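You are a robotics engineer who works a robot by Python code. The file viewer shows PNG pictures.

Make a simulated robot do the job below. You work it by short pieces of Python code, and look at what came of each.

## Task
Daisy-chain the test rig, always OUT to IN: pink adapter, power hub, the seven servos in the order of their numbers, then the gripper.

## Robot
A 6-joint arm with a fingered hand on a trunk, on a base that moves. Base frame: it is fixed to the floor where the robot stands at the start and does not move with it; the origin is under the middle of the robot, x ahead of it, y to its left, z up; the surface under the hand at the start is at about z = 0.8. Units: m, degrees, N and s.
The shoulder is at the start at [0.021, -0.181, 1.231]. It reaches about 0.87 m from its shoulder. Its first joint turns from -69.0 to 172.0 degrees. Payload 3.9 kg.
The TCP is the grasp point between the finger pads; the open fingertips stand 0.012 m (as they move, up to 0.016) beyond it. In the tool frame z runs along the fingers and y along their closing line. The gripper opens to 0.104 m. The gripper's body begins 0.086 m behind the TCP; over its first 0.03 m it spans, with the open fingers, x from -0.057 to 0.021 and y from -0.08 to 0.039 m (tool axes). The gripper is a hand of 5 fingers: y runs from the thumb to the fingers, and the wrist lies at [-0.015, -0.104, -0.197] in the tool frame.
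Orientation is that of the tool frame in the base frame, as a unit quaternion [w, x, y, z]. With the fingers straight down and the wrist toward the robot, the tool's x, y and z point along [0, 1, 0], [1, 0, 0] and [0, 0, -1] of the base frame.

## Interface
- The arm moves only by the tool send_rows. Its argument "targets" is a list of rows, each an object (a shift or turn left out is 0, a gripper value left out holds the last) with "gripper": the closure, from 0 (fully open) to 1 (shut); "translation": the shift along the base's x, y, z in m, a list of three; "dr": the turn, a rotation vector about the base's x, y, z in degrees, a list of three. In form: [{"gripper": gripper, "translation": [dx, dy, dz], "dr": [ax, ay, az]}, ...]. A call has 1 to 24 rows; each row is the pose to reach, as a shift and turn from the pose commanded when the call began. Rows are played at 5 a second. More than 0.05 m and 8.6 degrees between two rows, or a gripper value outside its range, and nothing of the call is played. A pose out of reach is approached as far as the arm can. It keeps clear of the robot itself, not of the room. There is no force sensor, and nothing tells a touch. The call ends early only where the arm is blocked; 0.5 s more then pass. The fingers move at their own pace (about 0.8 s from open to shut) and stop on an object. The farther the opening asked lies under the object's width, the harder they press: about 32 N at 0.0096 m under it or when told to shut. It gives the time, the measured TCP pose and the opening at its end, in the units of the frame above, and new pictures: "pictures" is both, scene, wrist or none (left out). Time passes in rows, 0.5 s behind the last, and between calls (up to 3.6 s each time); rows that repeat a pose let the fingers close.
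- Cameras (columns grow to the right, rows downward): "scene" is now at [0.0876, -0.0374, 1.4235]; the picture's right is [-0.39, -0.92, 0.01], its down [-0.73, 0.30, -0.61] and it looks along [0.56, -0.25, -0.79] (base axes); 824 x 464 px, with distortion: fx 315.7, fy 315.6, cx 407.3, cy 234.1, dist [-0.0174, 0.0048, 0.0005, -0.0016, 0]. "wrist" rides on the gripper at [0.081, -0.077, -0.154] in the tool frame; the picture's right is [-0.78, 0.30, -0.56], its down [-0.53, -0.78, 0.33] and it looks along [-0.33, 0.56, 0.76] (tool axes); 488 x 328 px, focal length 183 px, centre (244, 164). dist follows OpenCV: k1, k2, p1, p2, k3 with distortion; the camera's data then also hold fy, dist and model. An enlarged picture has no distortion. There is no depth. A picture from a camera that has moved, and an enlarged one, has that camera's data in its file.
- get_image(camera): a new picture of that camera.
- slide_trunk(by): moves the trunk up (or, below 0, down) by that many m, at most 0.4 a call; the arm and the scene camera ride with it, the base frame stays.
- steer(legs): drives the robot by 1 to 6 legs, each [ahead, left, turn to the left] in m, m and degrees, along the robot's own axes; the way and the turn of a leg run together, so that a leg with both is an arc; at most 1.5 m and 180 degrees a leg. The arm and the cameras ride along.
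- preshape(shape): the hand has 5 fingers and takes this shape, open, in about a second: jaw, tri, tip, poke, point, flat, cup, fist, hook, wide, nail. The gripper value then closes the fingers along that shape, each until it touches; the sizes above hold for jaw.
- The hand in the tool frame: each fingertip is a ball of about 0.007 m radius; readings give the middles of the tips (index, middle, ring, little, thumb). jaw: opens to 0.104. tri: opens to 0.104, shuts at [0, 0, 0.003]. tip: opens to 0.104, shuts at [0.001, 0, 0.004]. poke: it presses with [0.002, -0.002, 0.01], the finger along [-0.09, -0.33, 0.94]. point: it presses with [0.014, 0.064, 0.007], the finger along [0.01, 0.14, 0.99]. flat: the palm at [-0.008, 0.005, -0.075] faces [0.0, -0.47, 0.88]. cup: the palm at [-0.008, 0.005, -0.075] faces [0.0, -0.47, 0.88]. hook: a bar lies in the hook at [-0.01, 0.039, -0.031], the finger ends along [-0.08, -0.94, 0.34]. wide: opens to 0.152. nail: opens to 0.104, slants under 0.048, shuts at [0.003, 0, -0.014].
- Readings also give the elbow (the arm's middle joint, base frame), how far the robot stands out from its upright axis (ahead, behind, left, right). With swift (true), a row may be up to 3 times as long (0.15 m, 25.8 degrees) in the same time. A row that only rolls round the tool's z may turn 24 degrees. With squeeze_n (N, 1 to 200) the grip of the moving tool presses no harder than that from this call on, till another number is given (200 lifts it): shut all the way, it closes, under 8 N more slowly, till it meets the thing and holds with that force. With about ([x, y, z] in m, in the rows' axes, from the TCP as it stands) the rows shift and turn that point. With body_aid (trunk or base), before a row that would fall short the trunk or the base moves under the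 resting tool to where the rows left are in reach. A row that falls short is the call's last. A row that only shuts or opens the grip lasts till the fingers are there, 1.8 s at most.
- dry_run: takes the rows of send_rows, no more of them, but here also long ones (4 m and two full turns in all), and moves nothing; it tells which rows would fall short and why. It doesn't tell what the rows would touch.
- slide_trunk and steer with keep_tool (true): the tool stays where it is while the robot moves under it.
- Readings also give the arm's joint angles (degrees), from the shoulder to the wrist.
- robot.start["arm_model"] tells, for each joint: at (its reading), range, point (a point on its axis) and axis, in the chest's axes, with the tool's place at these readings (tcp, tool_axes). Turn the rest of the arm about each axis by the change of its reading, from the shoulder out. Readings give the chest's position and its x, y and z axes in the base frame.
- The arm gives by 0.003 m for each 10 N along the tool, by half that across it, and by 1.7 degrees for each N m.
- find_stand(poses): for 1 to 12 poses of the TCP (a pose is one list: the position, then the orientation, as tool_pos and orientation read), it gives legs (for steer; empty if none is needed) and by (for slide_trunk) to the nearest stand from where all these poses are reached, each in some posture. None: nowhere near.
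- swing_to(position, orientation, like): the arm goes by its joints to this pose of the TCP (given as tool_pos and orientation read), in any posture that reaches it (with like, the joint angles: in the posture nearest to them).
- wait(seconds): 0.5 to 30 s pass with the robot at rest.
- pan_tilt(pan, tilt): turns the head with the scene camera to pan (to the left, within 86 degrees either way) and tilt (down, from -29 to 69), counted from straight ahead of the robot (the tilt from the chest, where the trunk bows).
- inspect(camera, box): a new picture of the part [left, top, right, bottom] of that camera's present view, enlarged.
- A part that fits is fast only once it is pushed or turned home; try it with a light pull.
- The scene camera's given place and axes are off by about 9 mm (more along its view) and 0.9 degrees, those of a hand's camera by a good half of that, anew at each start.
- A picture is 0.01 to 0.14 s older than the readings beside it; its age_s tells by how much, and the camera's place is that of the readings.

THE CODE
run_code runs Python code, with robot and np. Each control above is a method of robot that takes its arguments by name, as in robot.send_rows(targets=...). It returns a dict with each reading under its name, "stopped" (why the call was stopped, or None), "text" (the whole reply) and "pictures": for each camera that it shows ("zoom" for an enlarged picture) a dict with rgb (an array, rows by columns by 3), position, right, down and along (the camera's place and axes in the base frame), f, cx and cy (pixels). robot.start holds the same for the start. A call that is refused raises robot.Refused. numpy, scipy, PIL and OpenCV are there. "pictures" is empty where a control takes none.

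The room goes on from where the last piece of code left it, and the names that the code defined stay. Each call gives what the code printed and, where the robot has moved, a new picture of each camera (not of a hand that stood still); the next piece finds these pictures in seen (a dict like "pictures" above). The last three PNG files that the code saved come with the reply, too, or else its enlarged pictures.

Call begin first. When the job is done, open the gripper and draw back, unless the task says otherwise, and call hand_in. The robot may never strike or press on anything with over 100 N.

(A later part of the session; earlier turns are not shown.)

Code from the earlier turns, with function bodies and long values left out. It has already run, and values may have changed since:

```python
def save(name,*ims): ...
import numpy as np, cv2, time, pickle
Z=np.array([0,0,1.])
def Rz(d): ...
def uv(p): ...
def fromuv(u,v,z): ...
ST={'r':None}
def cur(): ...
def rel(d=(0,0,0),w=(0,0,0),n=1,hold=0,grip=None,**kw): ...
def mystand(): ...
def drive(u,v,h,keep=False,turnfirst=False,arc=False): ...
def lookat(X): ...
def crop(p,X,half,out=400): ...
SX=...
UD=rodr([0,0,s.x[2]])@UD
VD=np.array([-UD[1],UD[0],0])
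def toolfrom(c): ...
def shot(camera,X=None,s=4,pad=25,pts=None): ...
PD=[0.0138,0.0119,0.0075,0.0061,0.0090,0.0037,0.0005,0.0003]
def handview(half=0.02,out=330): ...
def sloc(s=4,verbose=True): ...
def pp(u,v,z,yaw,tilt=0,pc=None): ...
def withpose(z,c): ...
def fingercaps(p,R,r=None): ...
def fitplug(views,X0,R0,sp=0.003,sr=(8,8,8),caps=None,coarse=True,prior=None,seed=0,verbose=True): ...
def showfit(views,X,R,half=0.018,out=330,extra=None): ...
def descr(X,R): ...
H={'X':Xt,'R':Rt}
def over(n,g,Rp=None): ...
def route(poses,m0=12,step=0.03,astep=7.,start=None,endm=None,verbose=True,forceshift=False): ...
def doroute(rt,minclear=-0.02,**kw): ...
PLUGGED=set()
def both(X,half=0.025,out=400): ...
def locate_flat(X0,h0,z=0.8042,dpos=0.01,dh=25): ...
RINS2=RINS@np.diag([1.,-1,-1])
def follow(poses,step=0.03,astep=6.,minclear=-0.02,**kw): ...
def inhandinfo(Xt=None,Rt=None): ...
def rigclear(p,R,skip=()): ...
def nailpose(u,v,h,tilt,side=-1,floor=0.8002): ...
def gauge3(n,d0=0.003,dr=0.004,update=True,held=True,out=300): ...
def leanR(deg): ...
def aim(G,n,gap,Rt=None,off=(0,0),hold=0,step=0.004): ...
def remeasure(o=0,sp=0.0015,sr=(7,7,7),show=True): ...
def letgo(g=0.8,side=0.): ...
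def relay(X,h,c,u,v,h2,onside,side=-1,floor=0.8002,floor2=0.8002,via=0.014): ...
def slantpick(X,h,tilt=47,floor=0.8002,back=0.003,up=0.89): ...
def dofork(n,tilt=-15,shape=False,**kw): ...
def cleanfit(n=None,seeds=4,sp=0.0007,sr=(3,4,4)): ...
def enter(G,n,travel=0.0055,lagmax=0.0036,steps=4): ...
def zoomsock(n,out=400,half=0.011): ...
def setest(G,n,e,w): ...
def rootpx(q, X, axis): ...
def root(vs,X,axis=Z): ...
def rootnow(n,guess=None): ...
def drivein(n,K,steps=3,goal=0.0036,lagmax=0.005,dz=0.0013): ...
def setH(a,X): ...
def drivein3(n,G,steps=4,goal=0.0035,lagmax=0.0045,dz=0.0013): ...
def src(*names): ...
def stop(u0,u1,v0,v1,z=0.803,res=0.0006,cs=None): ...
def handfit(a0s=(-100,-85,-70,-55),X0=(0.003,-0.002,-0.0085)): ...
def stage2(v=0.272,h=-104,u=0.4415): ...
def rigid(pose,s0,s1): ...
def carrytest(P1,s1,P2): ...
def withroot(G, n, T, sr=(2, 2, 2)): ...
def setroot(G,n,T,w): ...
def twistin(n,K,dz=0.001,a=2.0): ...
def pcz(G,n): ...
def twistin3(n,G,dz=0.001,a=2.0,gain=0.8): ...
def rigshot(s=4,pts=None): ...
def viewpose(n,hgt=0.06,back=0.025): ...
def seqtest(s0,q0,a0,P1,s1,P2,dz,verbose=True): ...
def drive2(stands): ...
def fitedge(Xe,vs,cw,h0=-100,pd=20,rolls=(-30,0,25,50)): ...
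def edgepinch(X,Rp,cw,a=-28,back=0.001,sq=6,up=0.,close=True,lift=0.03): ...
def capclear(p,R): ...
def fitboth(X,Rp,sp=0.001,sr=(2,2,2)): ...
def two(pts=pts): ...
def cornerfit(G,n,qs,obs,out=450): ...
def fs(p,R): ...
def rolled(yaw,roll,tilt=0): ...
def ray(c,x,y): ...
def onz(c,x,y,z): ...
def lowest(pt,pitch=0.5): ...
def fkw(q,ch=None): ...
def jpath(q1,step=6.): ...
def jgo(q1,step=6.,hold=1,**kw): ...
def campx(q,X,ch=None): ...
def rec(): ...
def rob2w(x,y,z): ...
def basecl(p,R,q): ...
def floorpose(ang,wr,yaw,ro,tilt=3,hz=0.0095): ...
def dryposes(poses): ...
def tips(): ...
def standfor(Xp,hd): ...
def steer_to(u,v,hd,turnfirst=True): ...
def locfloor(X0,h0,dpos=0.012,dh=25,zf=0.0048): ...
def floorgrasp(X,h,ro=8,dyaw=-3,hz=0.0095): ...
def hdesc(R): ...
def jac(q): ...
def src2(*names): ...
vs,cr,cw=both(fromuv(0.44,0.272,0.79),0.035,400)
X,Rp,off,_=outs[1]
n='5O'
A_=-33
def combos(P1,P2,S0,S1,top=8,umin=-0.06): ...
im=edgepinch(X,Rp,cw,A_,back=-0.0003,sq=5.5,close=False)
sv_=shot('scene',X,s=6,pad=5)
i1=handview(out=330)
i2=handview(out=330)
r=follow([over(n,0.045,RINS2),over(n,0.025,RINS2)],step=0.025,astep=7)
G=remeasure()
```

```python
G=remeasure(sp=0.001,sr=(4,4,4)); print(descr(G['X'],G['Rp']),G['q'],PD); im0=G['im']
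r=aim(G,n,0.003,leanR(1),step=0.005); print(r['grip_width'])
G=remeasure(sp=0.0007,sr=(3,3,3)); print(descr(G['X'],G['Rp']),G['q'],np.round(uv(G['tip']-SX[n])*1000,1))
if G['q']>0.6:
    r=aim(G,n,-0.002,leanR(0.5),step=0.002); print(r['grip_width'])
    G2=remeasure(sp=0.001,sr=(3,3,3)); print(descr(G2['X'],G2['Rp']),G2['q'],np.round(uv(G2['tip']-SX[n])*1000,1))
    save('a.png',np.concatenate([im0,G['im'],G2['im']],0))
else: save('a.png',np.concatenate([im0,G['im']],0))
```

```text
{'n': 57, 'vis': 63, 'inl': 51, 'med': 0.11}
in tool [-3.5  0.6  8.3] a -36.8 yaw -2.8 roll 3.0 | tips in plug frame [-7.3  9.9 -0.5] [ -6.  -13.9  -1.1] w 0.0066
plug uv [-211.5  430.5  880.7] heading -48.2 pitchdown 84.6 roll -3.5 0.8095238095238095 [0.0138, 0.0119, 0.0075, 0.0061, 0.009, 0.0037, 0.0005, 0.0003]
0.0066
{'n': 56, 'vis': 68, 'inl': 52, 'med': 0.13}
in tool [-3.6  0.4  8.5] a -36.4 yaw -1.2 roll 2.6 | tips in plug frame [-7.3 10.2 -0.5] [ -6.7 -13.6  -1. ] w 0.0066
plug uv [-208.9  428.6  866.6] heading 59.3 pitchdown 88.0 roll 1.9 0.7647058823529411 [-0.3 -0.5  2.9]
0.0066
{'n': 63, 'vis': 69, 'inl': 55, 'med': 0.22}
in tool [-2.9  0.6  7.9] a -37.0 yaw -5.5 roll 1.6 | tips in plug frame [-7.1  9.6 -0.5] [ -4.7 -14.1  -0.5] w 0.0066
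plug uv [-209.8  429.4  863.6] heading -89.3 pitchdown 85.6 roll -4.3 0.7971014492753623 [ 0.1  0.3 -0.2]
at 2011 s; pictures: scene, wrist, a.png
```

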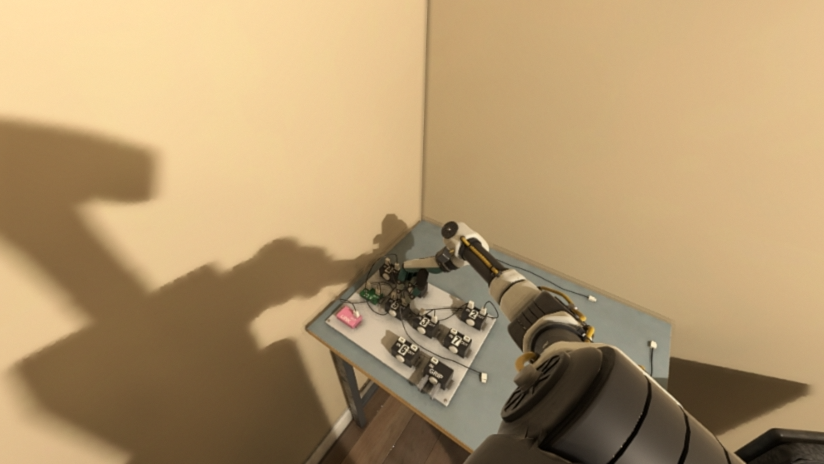

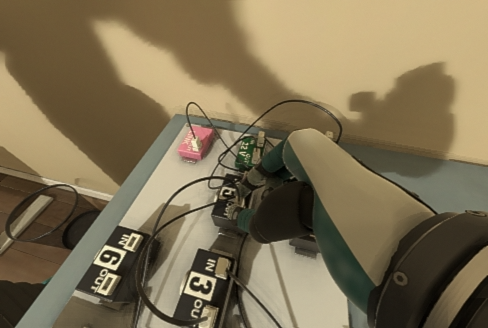

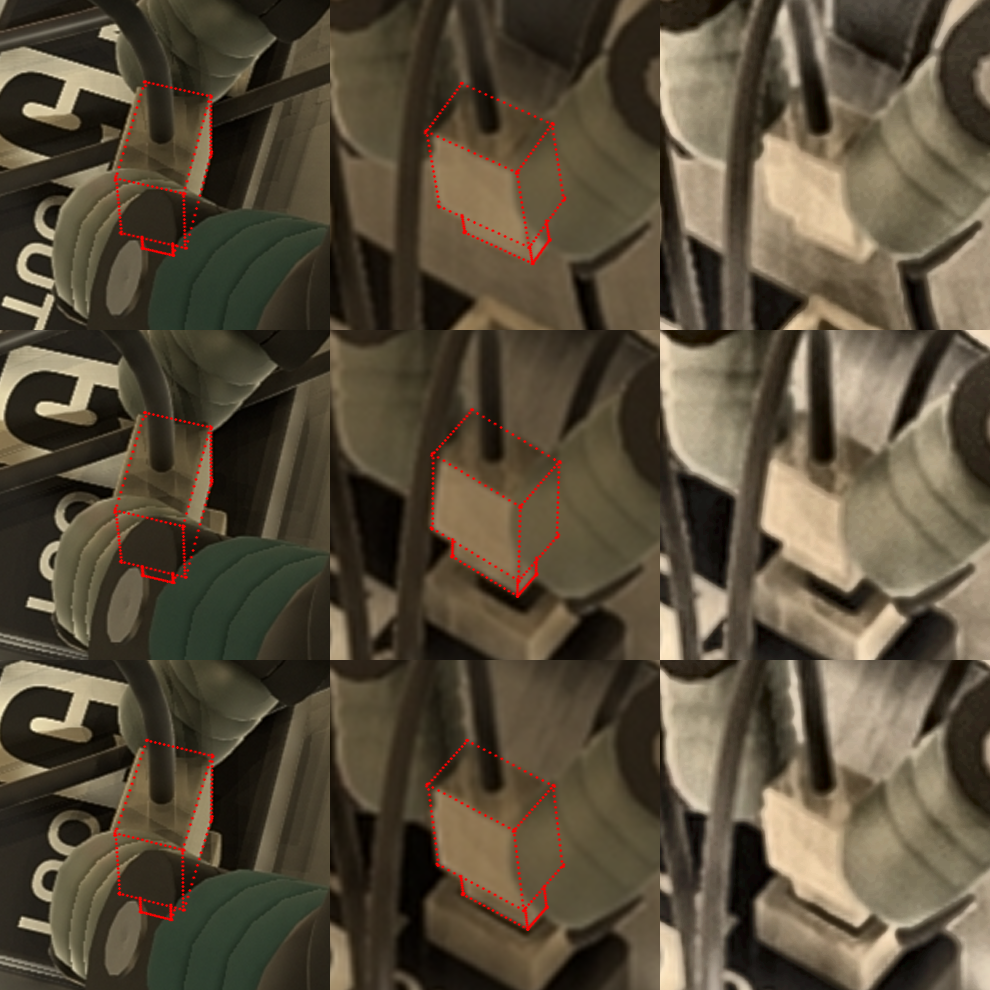

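```python
src2('blind','align','enter','twistin3','twistin','rootnow','cleanfit','gauge3','presshome','look','sdepth','seated')
```

```text
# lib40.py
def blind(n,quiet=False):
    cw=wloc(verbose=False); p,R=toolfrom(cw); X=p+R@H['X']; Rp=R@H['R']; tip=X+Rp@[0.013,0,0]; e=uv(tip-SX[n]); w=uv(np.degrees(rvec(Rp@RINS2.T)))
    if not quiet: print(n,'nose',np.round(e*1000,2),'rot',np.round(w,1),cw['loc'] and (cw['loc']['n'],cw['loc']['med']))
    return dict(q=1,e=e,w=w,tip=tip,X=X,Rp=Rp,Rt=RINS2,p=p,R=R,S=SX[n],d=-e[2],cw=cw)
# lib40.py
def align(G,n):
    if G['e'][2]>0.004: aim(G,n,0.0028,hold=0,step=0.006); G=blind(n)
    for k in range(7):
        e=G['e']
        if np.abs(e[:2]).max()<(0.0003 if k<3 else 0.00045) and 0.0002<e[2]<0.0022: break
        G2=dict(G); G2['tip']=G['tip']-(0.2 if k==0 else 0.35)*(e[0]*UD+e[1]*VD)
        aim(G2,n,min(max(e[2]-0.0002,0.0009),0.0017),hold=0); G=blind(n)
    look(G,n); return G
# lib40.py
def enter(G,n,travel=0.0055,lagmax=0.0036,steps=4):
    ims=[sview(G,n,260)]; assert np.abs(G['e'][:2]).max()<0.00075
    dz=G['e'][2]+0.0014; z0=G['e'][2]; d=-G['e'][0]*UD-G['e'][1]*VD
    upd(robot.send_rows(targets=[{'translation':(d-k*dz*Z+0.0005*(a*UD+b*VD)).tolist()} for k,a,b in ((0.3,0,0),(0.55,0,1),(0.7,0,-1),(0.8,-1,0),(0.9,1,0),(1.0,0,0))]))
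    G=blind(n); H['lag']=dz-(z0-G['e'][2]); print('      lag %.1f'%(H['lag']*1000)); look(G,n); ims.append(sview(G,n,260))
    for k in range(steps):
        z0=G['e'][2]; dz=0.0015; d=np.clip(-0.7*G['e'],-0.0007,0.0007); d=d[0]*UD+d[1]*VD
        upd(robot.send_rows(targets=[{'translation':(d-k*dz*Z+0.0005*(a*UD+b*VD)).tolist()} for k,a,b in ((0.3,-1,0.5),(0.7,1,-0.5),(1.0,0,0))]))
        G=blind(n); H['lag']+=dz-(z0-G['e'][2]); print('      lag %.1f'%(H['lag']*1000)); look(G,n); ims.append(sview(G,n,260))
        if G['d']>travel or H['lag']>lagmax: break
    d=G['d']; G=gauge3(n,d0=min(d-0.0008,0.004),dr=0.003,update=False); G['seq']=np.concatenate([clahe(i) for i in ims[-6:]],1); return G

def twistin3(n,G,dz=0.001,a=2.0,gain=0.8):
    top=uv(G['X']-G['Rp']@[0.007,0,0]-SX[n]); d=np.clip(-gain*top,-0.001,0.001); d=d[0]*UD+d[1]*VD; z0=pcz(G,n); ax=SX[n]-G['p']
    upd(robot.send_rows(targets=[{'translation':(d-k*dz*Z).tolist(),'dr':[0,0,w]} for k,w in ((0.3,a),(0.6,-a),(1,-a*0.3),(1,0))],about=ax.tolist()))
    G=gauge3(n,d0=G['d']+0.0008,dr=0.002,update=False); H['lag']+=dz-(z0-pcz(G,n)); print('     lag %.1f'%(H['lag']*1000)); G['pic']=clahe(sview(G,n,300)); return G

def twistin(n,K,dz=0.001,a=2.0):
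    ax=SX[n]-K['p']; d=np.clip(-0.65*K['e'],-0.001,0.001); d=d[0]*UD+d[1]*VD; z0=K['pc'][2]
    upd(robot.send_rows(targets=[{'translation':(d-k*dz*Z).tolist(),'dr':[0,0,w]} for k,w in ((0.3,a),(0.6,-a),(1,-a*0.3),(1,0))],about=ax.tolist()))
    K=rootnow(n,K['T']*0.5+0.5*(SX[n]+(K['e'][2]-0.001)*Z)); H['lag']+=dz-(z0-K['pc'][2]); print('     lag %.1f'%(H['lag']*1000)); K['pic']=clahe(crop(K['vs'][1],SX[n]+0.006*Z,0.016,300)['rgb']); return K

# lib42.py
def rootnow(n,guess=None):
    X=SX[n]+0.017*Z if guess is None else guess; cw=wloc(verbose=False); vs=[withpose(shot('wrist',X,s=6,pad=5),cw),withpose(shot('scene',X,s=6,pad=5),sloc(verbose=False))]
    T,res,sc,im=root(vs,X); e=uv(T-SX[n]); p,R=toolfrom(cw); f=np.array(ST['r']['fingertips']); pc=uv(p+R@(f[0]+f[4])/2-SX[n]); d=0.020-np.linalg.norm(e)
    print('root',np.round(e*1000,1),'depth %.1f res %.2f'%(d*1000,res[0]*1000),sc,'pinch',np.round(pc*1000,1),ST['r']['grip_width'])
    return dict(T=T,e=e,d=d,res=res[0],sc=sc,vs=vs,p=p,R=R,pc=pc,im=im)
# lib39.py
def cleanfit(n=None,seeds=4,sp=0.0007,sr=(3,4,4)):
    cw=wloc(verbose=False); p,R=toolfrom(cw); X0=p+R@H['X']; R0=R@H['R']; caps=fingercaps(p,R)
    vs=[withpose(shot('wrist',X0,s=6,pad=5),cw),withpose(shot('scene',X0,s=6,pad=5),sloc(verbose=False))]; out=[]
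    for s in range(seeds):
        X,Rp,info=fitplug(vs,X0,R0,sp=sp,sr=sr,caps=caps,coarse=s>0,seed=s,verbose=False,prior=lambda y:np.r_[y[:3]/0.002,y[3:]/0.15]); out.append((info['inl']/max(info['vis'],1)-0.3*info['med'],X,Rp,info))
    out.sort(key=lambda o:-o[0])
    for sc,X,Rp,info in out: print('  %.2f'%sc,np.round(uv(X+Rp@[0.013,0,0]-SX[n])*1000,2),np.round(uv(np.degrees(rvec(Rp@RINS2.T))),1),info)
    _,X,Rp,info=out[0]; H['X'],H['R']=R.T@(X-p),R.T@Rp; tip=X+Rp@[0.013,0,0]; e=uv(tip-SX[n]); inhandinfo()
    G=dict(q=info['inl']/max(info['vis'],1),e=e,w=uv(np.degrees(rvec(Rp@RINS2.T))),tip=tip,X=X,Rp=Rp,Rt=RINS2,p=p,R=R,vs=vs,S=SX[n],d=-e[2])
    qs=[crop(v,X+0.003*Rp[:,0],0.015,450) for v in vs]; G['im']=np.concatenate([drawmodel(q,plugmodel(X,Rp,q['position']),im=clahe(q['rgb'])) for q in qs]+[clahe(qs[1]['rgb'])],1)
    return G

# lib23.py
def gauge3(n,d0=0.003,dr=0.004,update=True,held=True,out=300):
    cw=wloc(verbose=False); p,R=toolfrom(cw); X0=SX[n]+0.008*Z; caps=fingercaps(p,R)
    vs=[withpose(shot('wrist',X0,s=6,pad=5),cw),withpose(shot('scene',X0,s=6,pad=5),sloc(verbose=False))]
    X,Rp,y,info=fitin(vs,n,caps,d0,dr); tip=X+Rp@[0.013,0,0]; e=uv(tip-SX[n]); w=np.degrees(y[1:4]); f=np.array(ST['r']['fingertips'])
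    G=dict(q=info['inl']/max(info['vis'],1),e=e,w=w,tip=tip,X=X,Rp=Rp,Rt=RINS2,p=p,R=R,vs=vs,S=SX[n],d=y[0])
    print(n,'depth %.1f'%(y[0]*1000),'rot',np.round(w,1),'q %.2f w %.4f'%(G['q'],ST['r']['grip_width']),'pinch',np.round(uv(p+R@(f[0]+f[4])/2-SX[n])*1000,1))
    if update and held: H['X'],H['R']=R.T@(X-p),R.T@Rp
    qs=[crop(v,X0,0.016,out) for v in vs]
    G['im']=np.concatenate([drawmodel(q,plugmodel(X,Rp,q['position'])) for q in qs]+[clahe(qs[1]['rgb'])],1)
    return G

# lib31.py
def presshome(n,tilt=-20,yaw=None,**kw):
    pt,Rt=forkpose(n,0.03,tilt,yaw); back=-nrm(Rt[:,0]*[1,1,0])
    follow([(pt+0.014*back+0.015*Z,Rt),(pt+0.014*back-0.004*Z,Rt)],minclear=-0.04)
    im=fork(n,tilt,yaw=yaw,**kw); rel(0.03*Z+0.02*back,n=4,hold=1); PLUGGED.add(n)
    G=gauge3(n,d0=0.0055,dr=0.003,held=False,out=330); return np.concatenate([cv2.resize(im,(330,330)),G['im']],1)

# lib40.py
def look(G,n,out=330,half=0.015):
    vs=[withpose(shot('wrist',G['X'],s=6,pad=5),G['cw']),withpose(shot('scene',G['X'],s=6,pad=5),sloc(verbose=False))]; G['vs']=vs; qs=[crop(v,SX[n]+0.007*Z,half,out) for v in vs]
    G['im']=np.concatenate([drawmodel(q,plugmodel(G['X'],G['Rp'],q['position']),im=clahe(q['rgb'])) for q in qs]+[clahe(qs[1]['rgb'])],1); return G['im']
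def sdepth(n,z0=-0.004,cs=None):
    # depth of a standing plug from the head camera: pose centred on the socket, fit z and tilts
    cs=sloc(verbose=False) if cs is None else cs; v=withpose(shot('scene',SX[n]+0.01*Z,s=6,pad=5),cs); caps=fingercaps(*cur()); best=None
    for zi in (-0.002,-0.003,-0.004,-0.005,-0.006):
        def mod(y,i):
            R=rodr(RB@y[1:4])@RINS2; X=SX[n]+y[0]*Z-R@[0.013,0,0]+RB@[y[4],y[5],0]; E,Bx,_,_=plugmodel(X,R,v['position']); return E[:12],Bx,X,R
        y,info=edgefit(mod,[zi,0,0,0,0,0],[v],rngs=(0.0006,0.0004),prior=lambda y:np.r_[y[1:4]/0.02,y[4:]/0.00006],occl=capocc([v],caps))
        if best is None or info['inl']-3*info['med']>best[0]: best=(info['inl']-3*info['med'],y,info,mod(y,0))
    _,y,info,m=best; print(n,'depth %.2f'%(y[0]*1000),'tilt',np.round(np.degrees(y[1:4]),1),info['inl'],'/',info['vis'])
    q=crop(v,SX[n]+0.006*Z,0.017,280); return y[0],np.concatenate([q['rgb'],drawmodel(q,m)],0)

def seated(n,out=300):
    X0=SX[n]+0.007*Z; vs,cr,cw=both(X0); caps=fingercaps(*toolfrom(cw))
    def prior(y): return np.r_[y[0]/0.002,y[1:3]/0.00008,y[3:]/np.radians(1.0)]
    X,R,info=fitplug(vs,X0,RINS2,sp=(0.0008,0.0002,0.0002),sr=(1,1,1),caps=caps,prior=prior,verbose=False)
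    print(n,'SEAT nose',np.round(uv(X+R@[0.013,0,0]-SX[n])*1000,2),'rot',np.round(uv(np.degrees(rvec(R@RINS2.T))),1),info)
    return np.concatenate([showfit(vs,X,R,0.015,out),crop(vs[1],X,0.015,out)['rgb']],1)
at 2011 s; pictures: none, as the robot has not moved
```

```python
G=cleanfit(n); H['lag']=0.0018; ims=[]
G['d']=0.0002
for k in range(2):
    G=twistin3(n,G,0.0009,2,gain=0.7); ims.append(G['im'])
save('a.png',np.concatenate(ims,0))
```

```text
0.78 [ 0.29  0.23 -0.09] [ 1.2 -6.  -1.8] {'n': 82, 'vis': 85, 'inl': 72, 'med': 0.22}
  0.68 [0.54 0.02 0.36] [ 1.4 -6.8 -4.6] {'n': 76, 'vis': 86, 'inl': 63, 'med': 0.16}
  0.68 [0.54 0.02 0.36] [ 1.4 -6.8 -4.6] {'n': 76, 'vis': 86, 'inl': 63, 'med': 0.16}
  0.67 [0.52 0.03 0.35] [ 1.4 -6.7 -4.7] {'n': 75, 'vis': 86, 'inl': 62, 'med': 0.16}
in tool [-2.8  0.8  7.9] a -37.3 yaw -7.1 roll 0.8 | tips in plug frame [-7.3  9.2 -0.5] [ -4.3 -14.4  -0.2] w 0.0066
5O depth 0.4 rot [ 1.5 -0.8 -2.9] q 0.56 w 0.0050 pinch [ 2.3 -0.9 16.6]
     lag 0.4
5O depth 1.4 rot [ 2.6 -1.3 -1. ] q 0.74 w 0.0064 pinch [ 2.2 -1.1 16.6]
     lag 1.3
at 2013 s; pictures: scene, wrist, a.png
```

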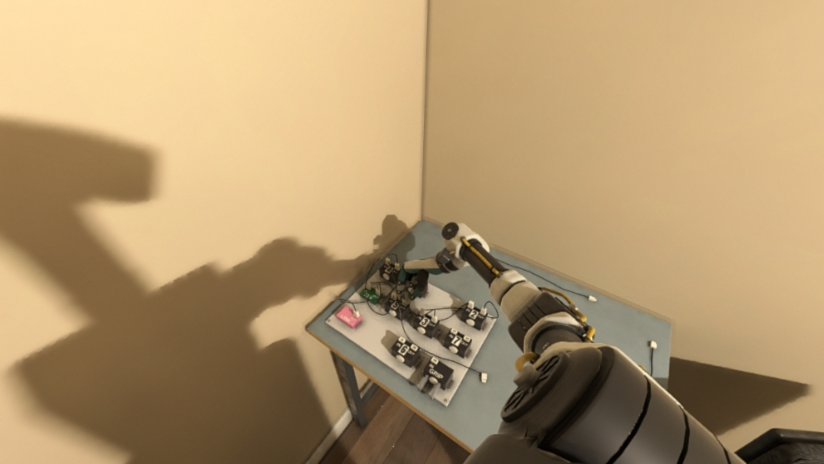

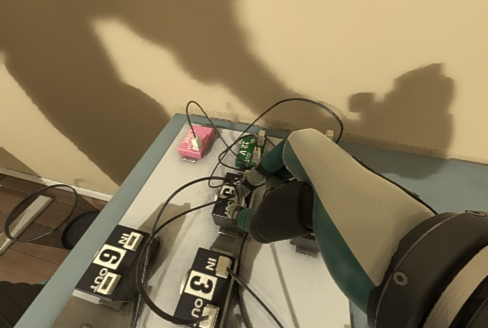

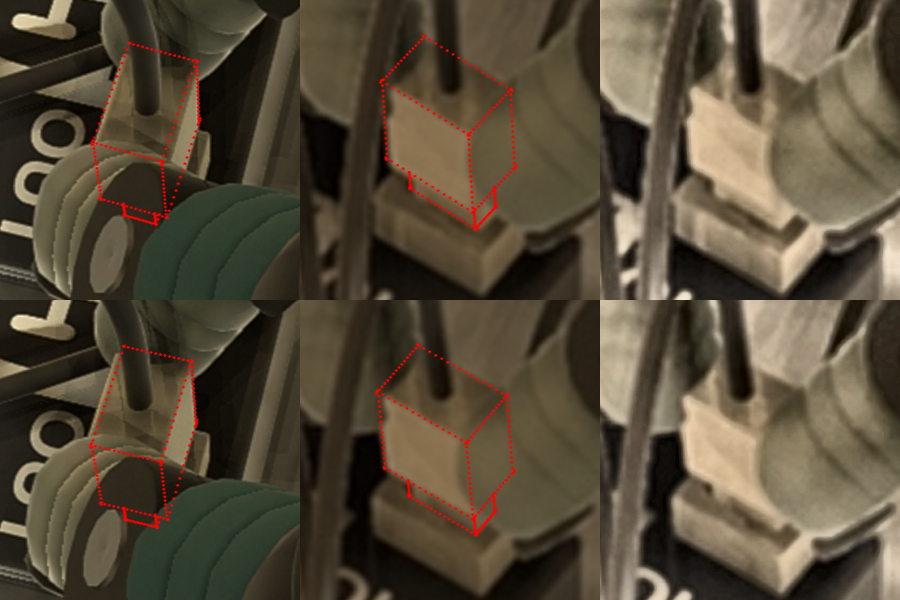

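```python
G=gauge3(n,d0=0.003,dr=0.002,update=False); K=rootnow(n)
save('a.png',G['im']); save('b.png',K['im'])
```

```text
5O depth 1.5 rot [ 2.6 -1.3 -0.9] q 0.72 w 0.0064 pinch [ 2.2 -1.1 16.6]
root [-0.2 -1.  19.3] depth 0.7 res 0.08 [1.09, 1.02] pinch [ 2.2 -1.1 16.6] 0.0064
at 2013 s; pictures: a.png, b.png
```

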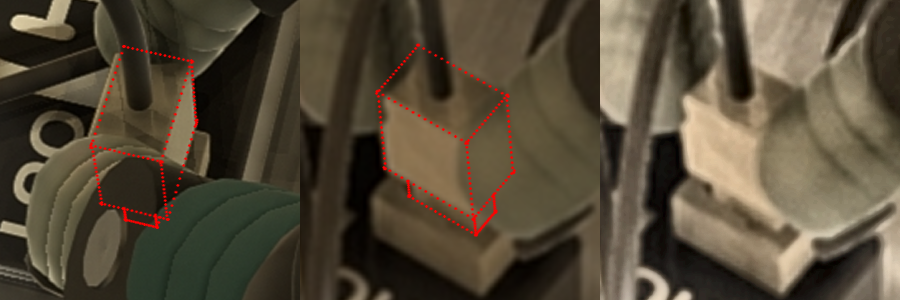

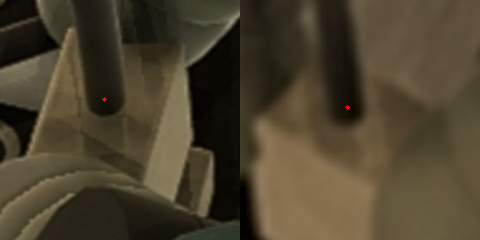

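```python
r=rel(grip=1.0,hold=0,squeeze_n=10); K=rootnow(n); ims=[]
for k in range(3):
    K=twistin(n,K,0.0011,2); ims.append(K['pic'])
    if K['d']>0.0034 or H['lag']>0.0045: break
save('a.png',np.concatenate(ims,1))
```

```text
root [ 0.3 -1.  19.5] depth 0.4 res 0.00 [1.03, 1.1] pinch [ 1.9 -1.  16.5] 0.0061
root [-0.2  0.3 19.7] depth 0.3 res 0.15 [1.03, 1.19] pinch [ 1.9  0.3 16. ] 0.0061
     lag 1.9
root [-0.  -0.3 19. ] depth 1.0 res 0.01 [1.03, 1.12] pinch [ 2.3 -0.7 15.6] 0.0061
     lag 2.7
root [-0.1  0.  18.2] depth 1.8 res 0.08 [1.03, 1.15] pinch [ 2.3 -0.4 14.7] 0.0061
     lag 2.8
at 2017 s; pictures: scene, wrist, a.png
```

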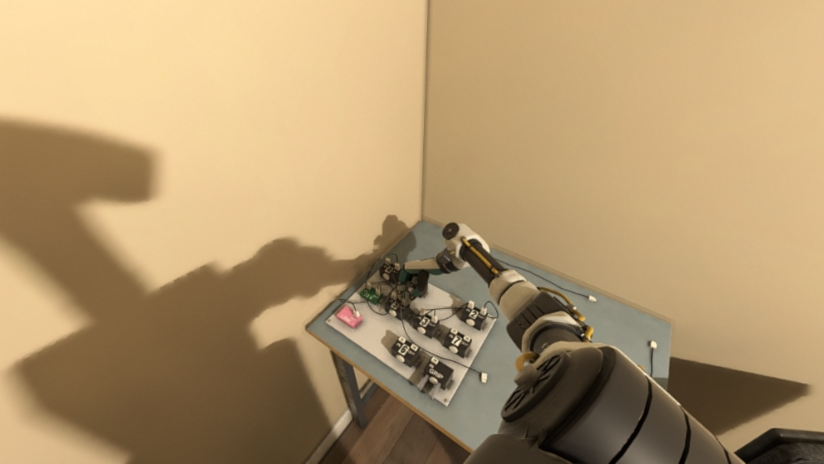

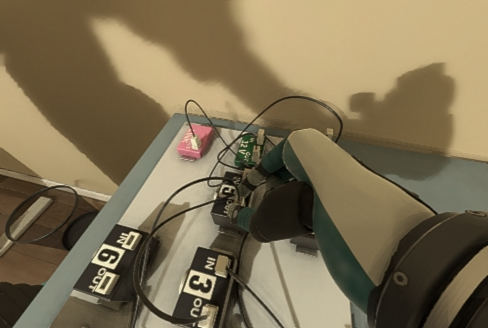

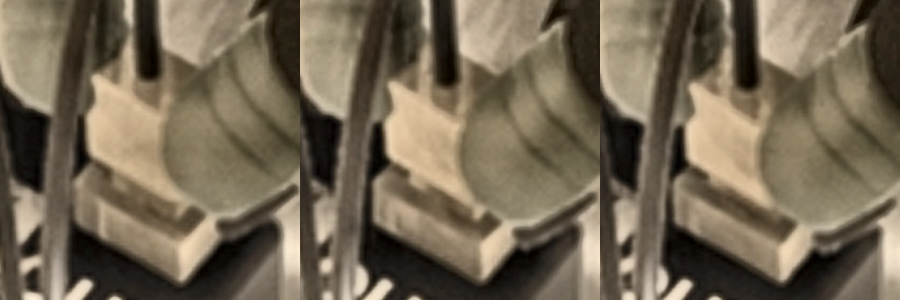

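```python
ims=[]
for k in range(4):
    K=twistin(n,K,0.0011,2); ims.append(K['pic'])
    if K['d']>0.0036 or H['lag']>0.0052: break
G=gauge3(n,d0=K['d'],dr=0.002,update=False)
save('a.png',np.concatenate(ims,1)); save('b.png',G['im'])
```

```text
root [-0.5  0.2 17.9] depth 2.1 res 0.12 [1.05, 1.17] pinch [ 1.9 -0.1 14.1] 0.0061
     lag 3.3
root [ 0.   0.5 17.8] depth 2.2 res 0.04 [1.07, 1.22] pinch [ 2.3  0.2 13.6] 0.0061
     lag 4.0
root [-0.2 -0.3 17.1] depth 2.9 res 0.07 [1.08, 1.23] pinch [ 2.3 -0.3 13. ] 0.0061
     lag 4.5
root [-0.1 -0.2 15.7] depth 4.3 res 0.10 [1.09, 1.17] pinch [ 2.3 -0.3 11.4] 0.0061
     lag 4.0
5O depth 4.7 rot [ 1.  -1.  -3.7] q 0.58 w 0.0061 pinch [ 2.3 -0.3 11.4]
at 2021 s; pictures: scene, wrist, a.png, b.png
```

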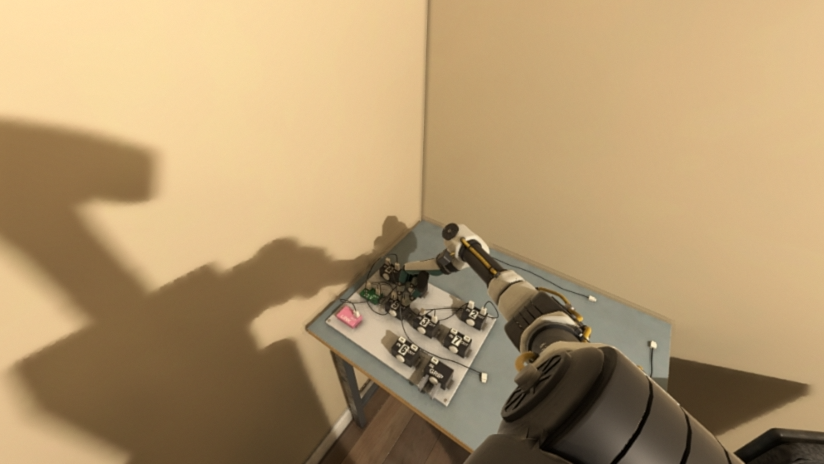

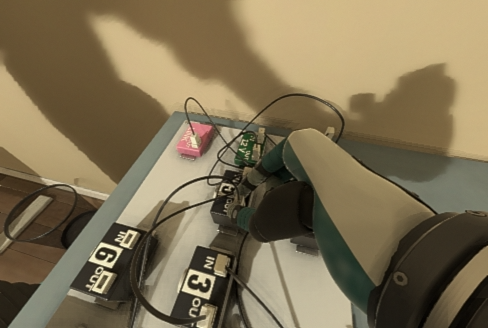

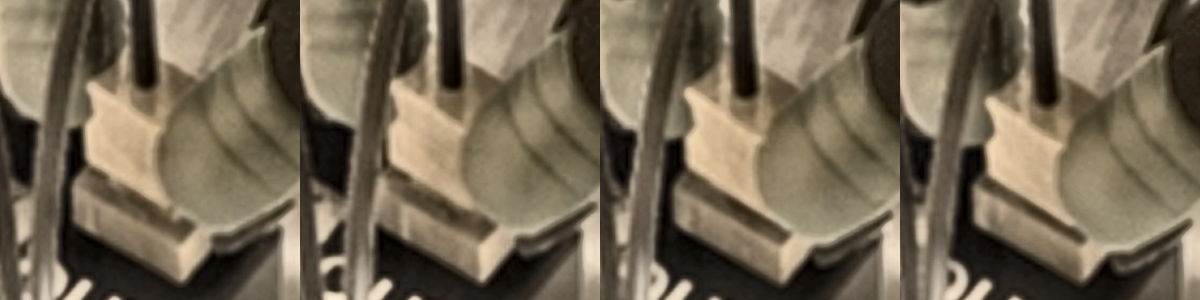

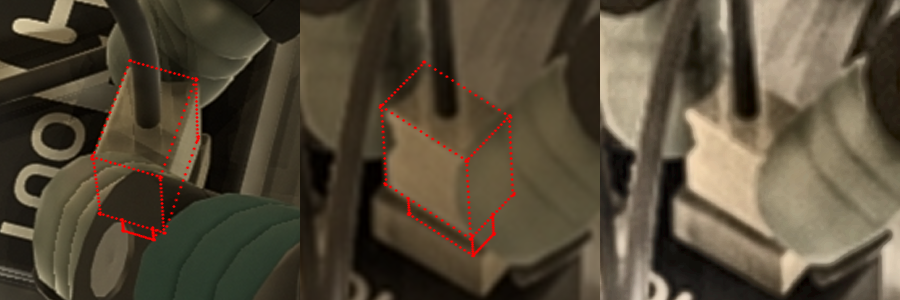

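```python
K=twistin(n,K,0.0011,2)
if K['d']<0.0055: K=twistin(n,K,0.0009,2)
letgo(0.83,0.001)
G=gauge3(n,d0=0.005,dr=0.002,held=False,out=330); save('a.png',G['im']); K=rootnow(n,SX[n]+0.015*Z)
save('b.png',rigshot(4,[fromuv(-0.38,0.30,0.8),fromuv(0.12,0.30,0.8),fromuv(-0.33,0.54,0.93),fromuv(0.1,0.54,0.85)]))
```

```text
root [ 0.3  0.1 14.7] depth 5.3 res 0.09 [1.04, 1.21] pinch [ 2.8 -0.1 10.6] 0.0061
     lag 4.3
root [ 0.1  0.2 14. ] depth 6.0 res 0.08 [1.09, 1.2] pinch [ 2.4  0.1 10. ] 0.0062
     lag 4.6
5O depth 5.4 rot [ 0.1  0.2 -6.5] q 0.72 w 0.0168 pinch [ 3.4 16.6 40.4]
root [ 0.4 -0.  14.1] depth 5.9 res 0.03 [1.09, 1.22] pinch [ 3.4 16.6 40.4] 0.0168
at 2027 s; pictures: scene, wrist, a.png, b.png
```

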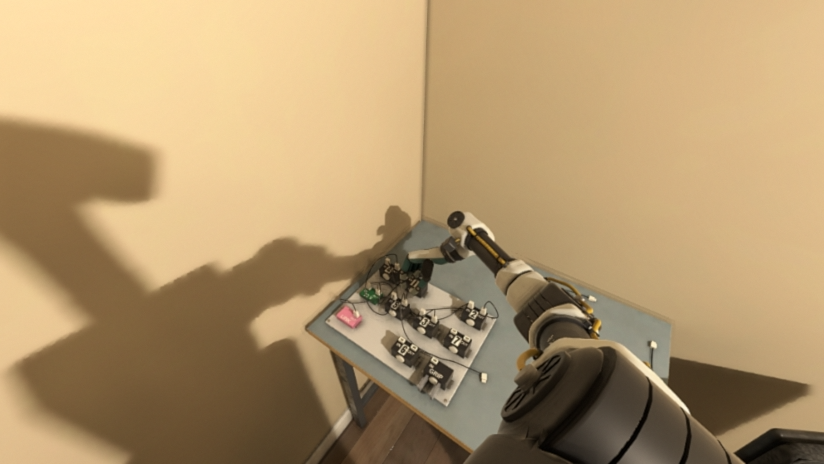

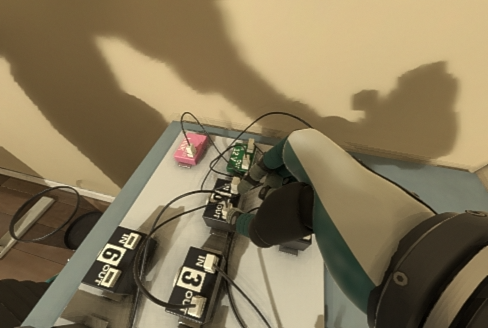

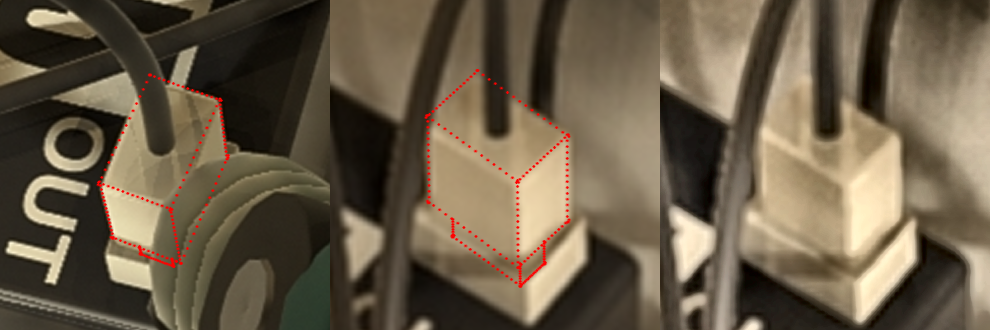

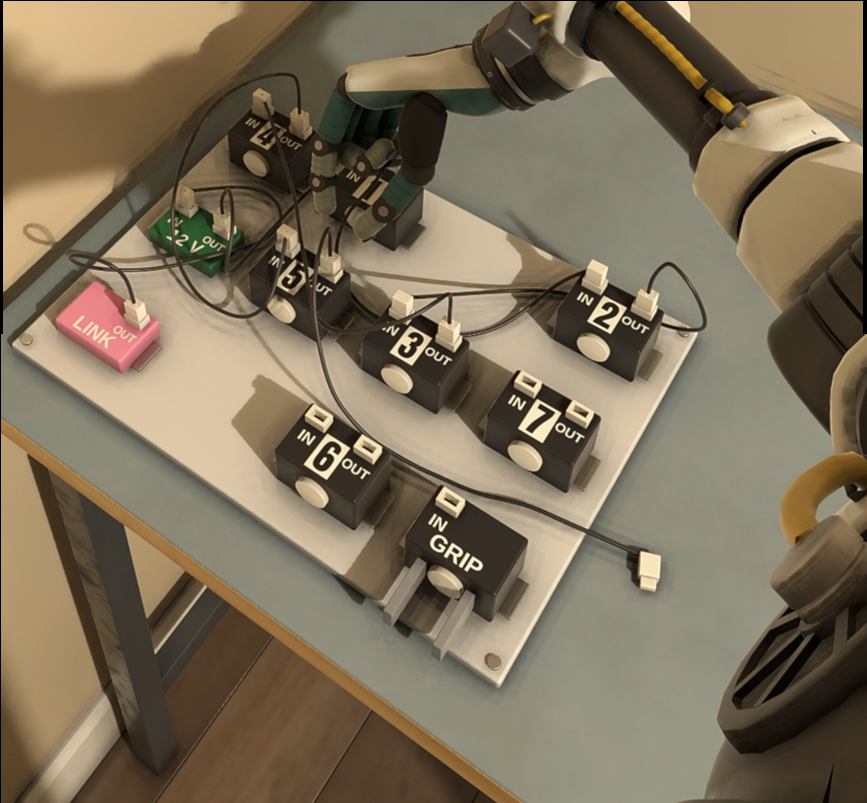

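```python
im=dofork(n,shape=True,start=0.017); save('a.png',im); K=rootnow(n,SX[n]+0.015*Z); print(mystand(),PLUGGED)
```

```text
route [('move', 0, 5, 52)] end q [6, 40, 0, 79, 68, -58, -23] (0.017, 'thumb-3I')
fork [-1.2 -0.5 17.7] 0.0031
    [-0.1 -0.2 16.2] lag 0.6 0.0029
    [-0.5  0.4 14.9] lag 1.2 0.0038
    [-0.  -0.7 14.9] lag 3.2 0.0044
    [ 0.1  0.3 14.8] lag 5.1 0.0044
    [-0.   0.6 14.6] lag 6.9 0.0044
    [ 0.5  0.9 14. ] lag 8.3 0.0059
5O depth 5.9 rot [-1.4  0.7  0. ] q 0.75 w 0.0234 pinch [-1.8 21.  52. ]
root [ 0.4 -0.2 14.5] depth 5.4 res 0.07 [1.05, 1.2] pinch [-1.8 21.  52. ] 0.0234
(0.138, -0.076, 67.1) {'4I', 'hubI', '1O', '4O', '3I', 'linkO', '3O', '5O', '2I', 'hubO', '5I', '1I', '2O'}
at 2047 s; pictures: scene, wrist, a.png
```

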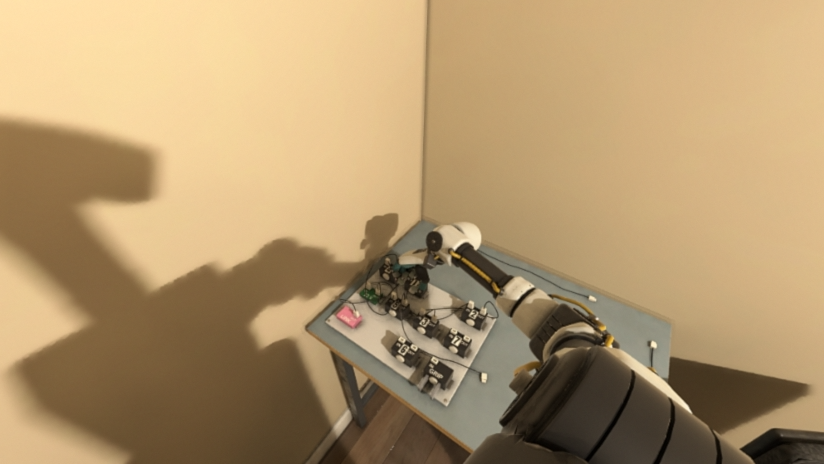

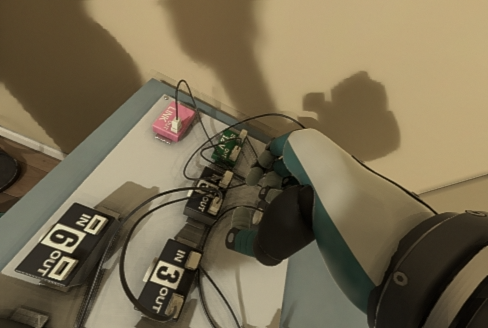

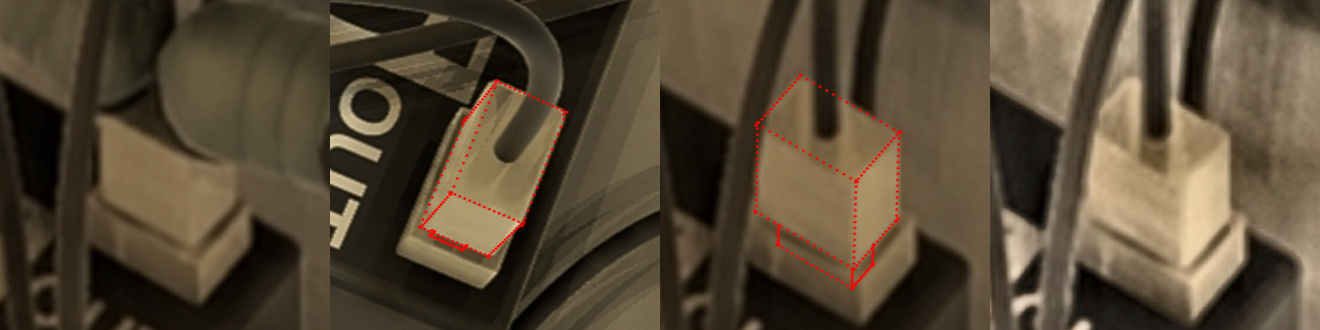

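```python
r=rel(0.05*Z+0.01*VD,n=3)
lookat(fromuv(-0.05,0.40,0.82))
im=stop(-0.02,0.16,0.30,0.46,z=0.806,res=0.00025); save('a.png',im)
```

```text
at 2049 s; pictures: scene, wrist, a.png
```

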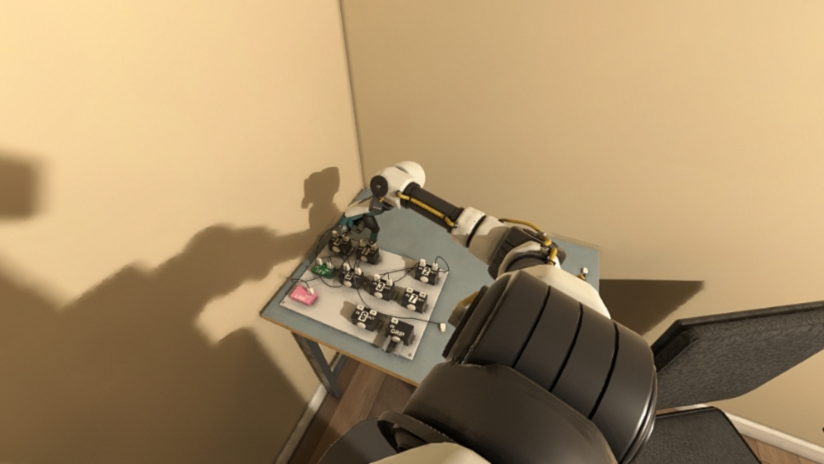

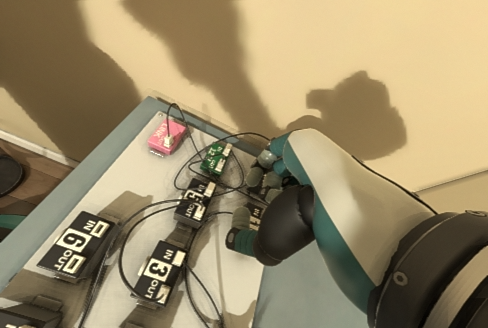

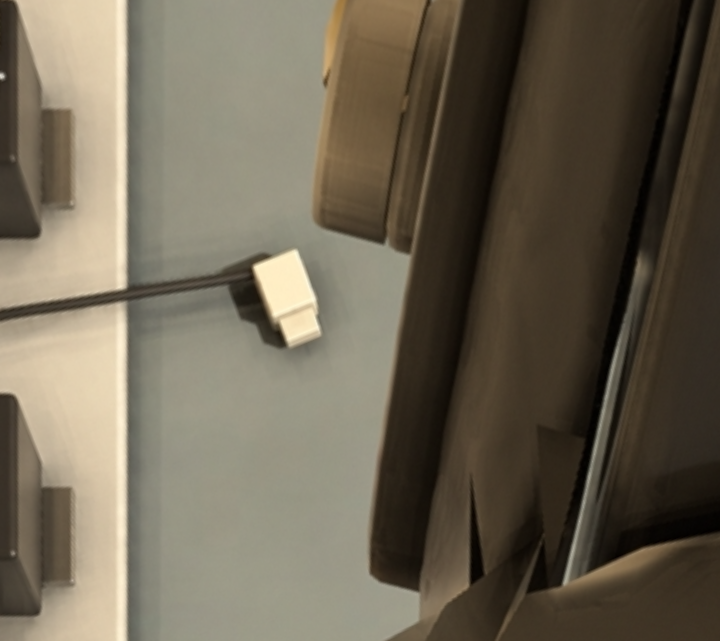

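```python
u_,v_,h_=0.051,0.389,-170
for hh in (-40,-55,-70): print(hh,rigclear(*nailpose(0.065,0.385,hh,47)))
print(rigclear(*nailpose(u_,v_,h_,5)))
p,R=cur()
rt=route([pp(-0.1,0.45,0.99,150,0),pp(0.05,0.40,0.95,80,5),pp(u_,v_,0.865,h_+180,5)],tail=[pp(u_,v_,0.808,h_+180,5),pp(0.065,0.385,0.822,125,5)],m0=12,endm=18)
src2('posefree')
```

```text
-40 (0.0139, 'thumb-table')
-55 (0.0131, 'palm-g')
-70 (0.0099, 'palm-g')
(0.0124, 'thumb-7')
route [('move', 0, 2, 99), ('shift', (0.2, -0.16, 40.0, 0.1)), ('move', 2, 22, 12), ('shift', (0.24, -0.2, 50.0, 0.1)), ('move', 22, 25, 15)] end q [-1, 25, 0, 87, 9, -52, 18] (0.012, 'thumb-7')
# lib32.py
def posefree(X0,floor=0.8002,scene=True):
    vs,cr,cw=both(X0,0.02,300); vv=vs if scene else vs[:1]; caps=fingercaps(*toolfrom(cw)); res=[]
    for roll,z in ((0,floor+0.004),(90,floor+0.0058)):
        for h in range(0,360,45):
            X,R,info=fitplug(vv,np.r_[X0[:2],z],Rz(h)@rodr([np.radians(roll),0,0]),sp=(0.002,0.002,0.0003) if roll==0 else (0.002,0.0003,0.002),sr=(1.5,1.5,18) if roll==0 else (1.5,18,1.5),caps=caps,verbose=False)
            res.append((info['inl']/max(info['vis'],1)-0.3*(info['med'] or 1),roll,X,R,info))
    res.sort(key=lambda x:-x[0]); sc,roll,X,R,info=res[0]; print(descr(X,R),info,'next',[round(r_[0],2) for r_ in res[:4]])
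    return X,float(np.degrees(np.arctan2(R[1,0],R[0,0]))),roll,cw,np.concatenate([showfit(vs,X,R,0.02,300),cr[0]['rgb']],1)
at 2049 s; pictures: none, as the robot has not moved
```

```python
r=doroute(rt,hold=1); lookat(fromuv(0.0,0.40,0.82))
X,h,im,c=locate_flat(fromuv(u_,v_,0.8042),h_); print(c['loc'] and c['loc']['n'])
vs,cr,cw=both(X,0.02,330)
Xf,Rf,info=fitplug(vs,X,Rz(h),sp=0.002,sr=(8,8,5),caps=fingercaps(*toolfrom(cw))); print(descr(Xf,Rf))
save('a.png',np.concatenate([cv2.resize(im,(330,330)),showfit(vs,Xf,Rf,0.02,330)],1))
```

```text
stand (0.2, -0.159, 39.6) 0.109 tool moved mm [ 1.9 -5.5 -0.9] J [56.4, 9.8, 0.0, 38.0, 33.4, -70.0, -38.3]
stand (0.242, -0.2, 50.0) 0.108 tool moved mm [ 0.1 -0.3 -0.3] J [28.0, 10.7, 0.0, 62.1, -26.0, -102.8, 98.0]
plug [ 50.8 388.6 804.2] heading -169.7 {'n': 85, 'vis': 97, 'inl': 65, 'med': 0.27}
18
loc [(18, 0.17), (12, 0.09)]
fit {'n': 131, 'vis': 204, 'inl': 112, 'med': 0.24} shift [ 0.2   0.13 -0.4 ] [-1.3  0.5  0.4] sd [0.04 0.04 0.08 0.44 0.27 0.23]
plug uv [ 51.  388.5 803.8] heading -169.3 pitchdown 0.5 roll -1.3
at 2065 s; pictures: scene, wrist, a.png
```

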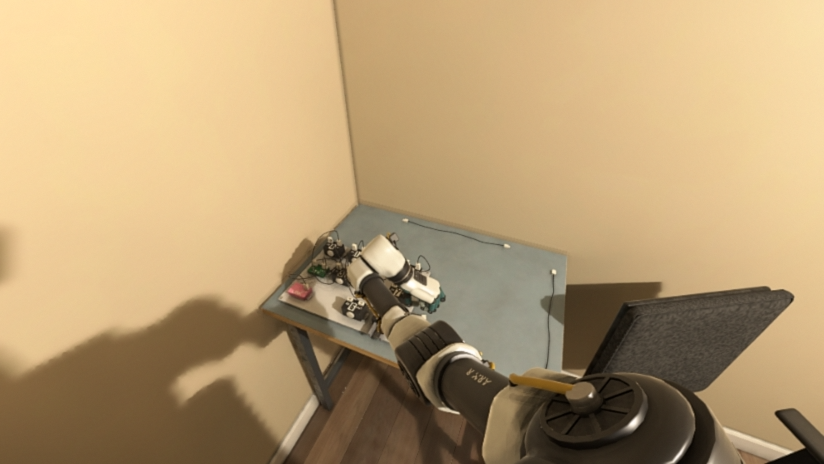

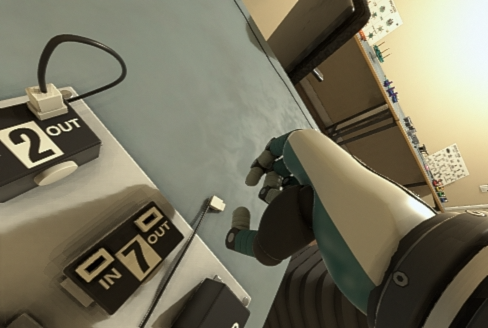

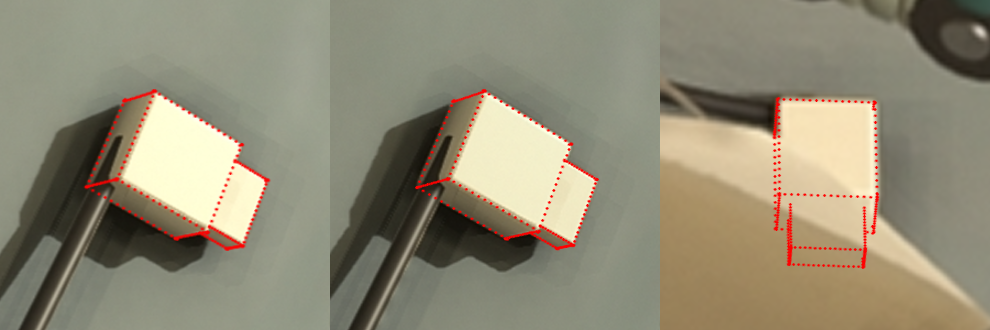

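```python
Xg=X+0.002*Rz(h)[:,0]
im=relay(Xg,h,c,0.068,0.387,-52,False); save('a.png',im)
X,h,im,c=locate_flat(fromuv(0.067,0.385,0.8042),-52); save('b.png',im)
```

```text
down: read-target [4.7 2.7 0.5]
width [0.0082] 0.0052 [0.0042, 0.0089, -0.0134] [0.0032, -0.0143, -0.0153]
plug [ 67.4 383.3 804.2] heading -52.6 {'n': 89, 'vis': 97, 'inl': 80, 'med': 0.29}
at 2080 s; pictures: scene, wrist, a.png, b.png
```

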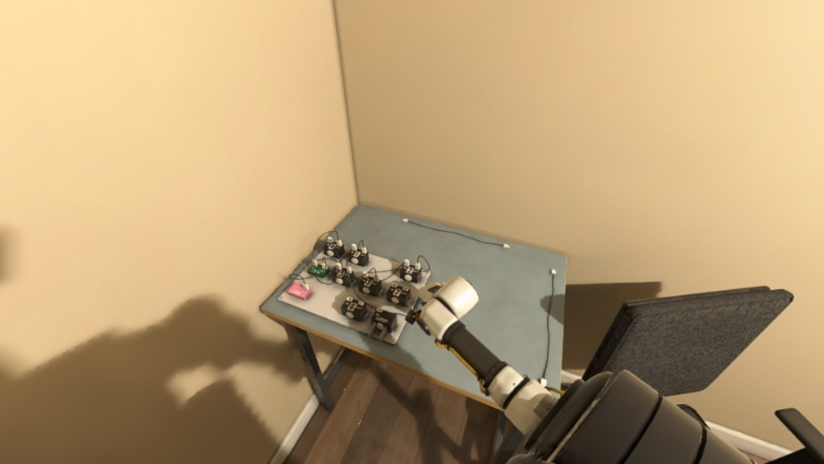

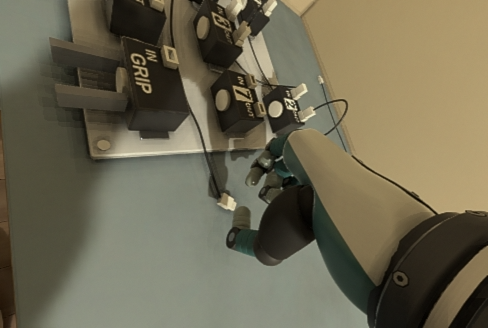

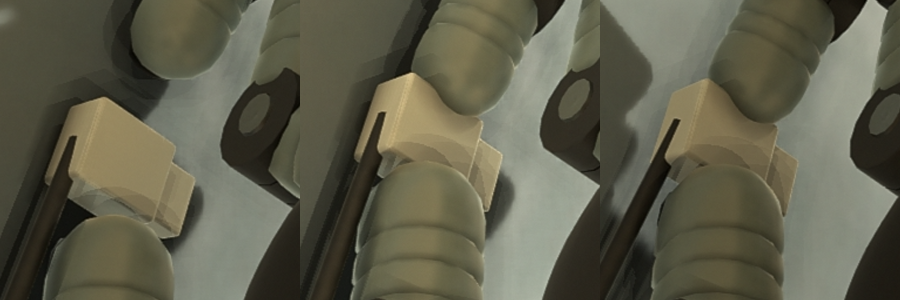

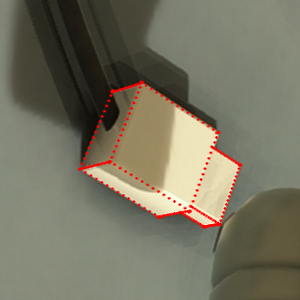

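```python
im=slantpick(X,h); save('a.png',im); setH(-45,[0.0045,-0.001,-0.0078]); print(mystand(),ST['r']['joint angles'])
```

```text
(0.0139, 'thumb-table')
route [('shift', (0.24, -0.2, 60.0, 0.1)), ('move', 0, 8, 37)] end q [-5, 17, 0, 76, -44, -57, 31] (0.014, 'thumb-table')
stand (0.238, -0.202, 60.1) 0.108 tool moved mm [-2.3 -0.2  1.1] J [-19.2, 41.8, 0.0, 94.8, 13.9, -44.6, 38.0]
plug [ 67.4 382.9 804.2] heading -52.3 {'n': 77, 'vis': 90, 'inl': 62, 'med': 0.33}
down: read-target [-0.4 -1.4  0.7]
width [0.0083] 0.0065 [0.0035, 0.0075, -0.0132] [0.0033, -0.0148, -0.0149]
(0.238, -0.202, 60.0) [-5.7, 17.3, 0.0, 80.3, -42.5, -59.8, 28.0]
at 2089 s; pictures: scene, wrist, a.png
```

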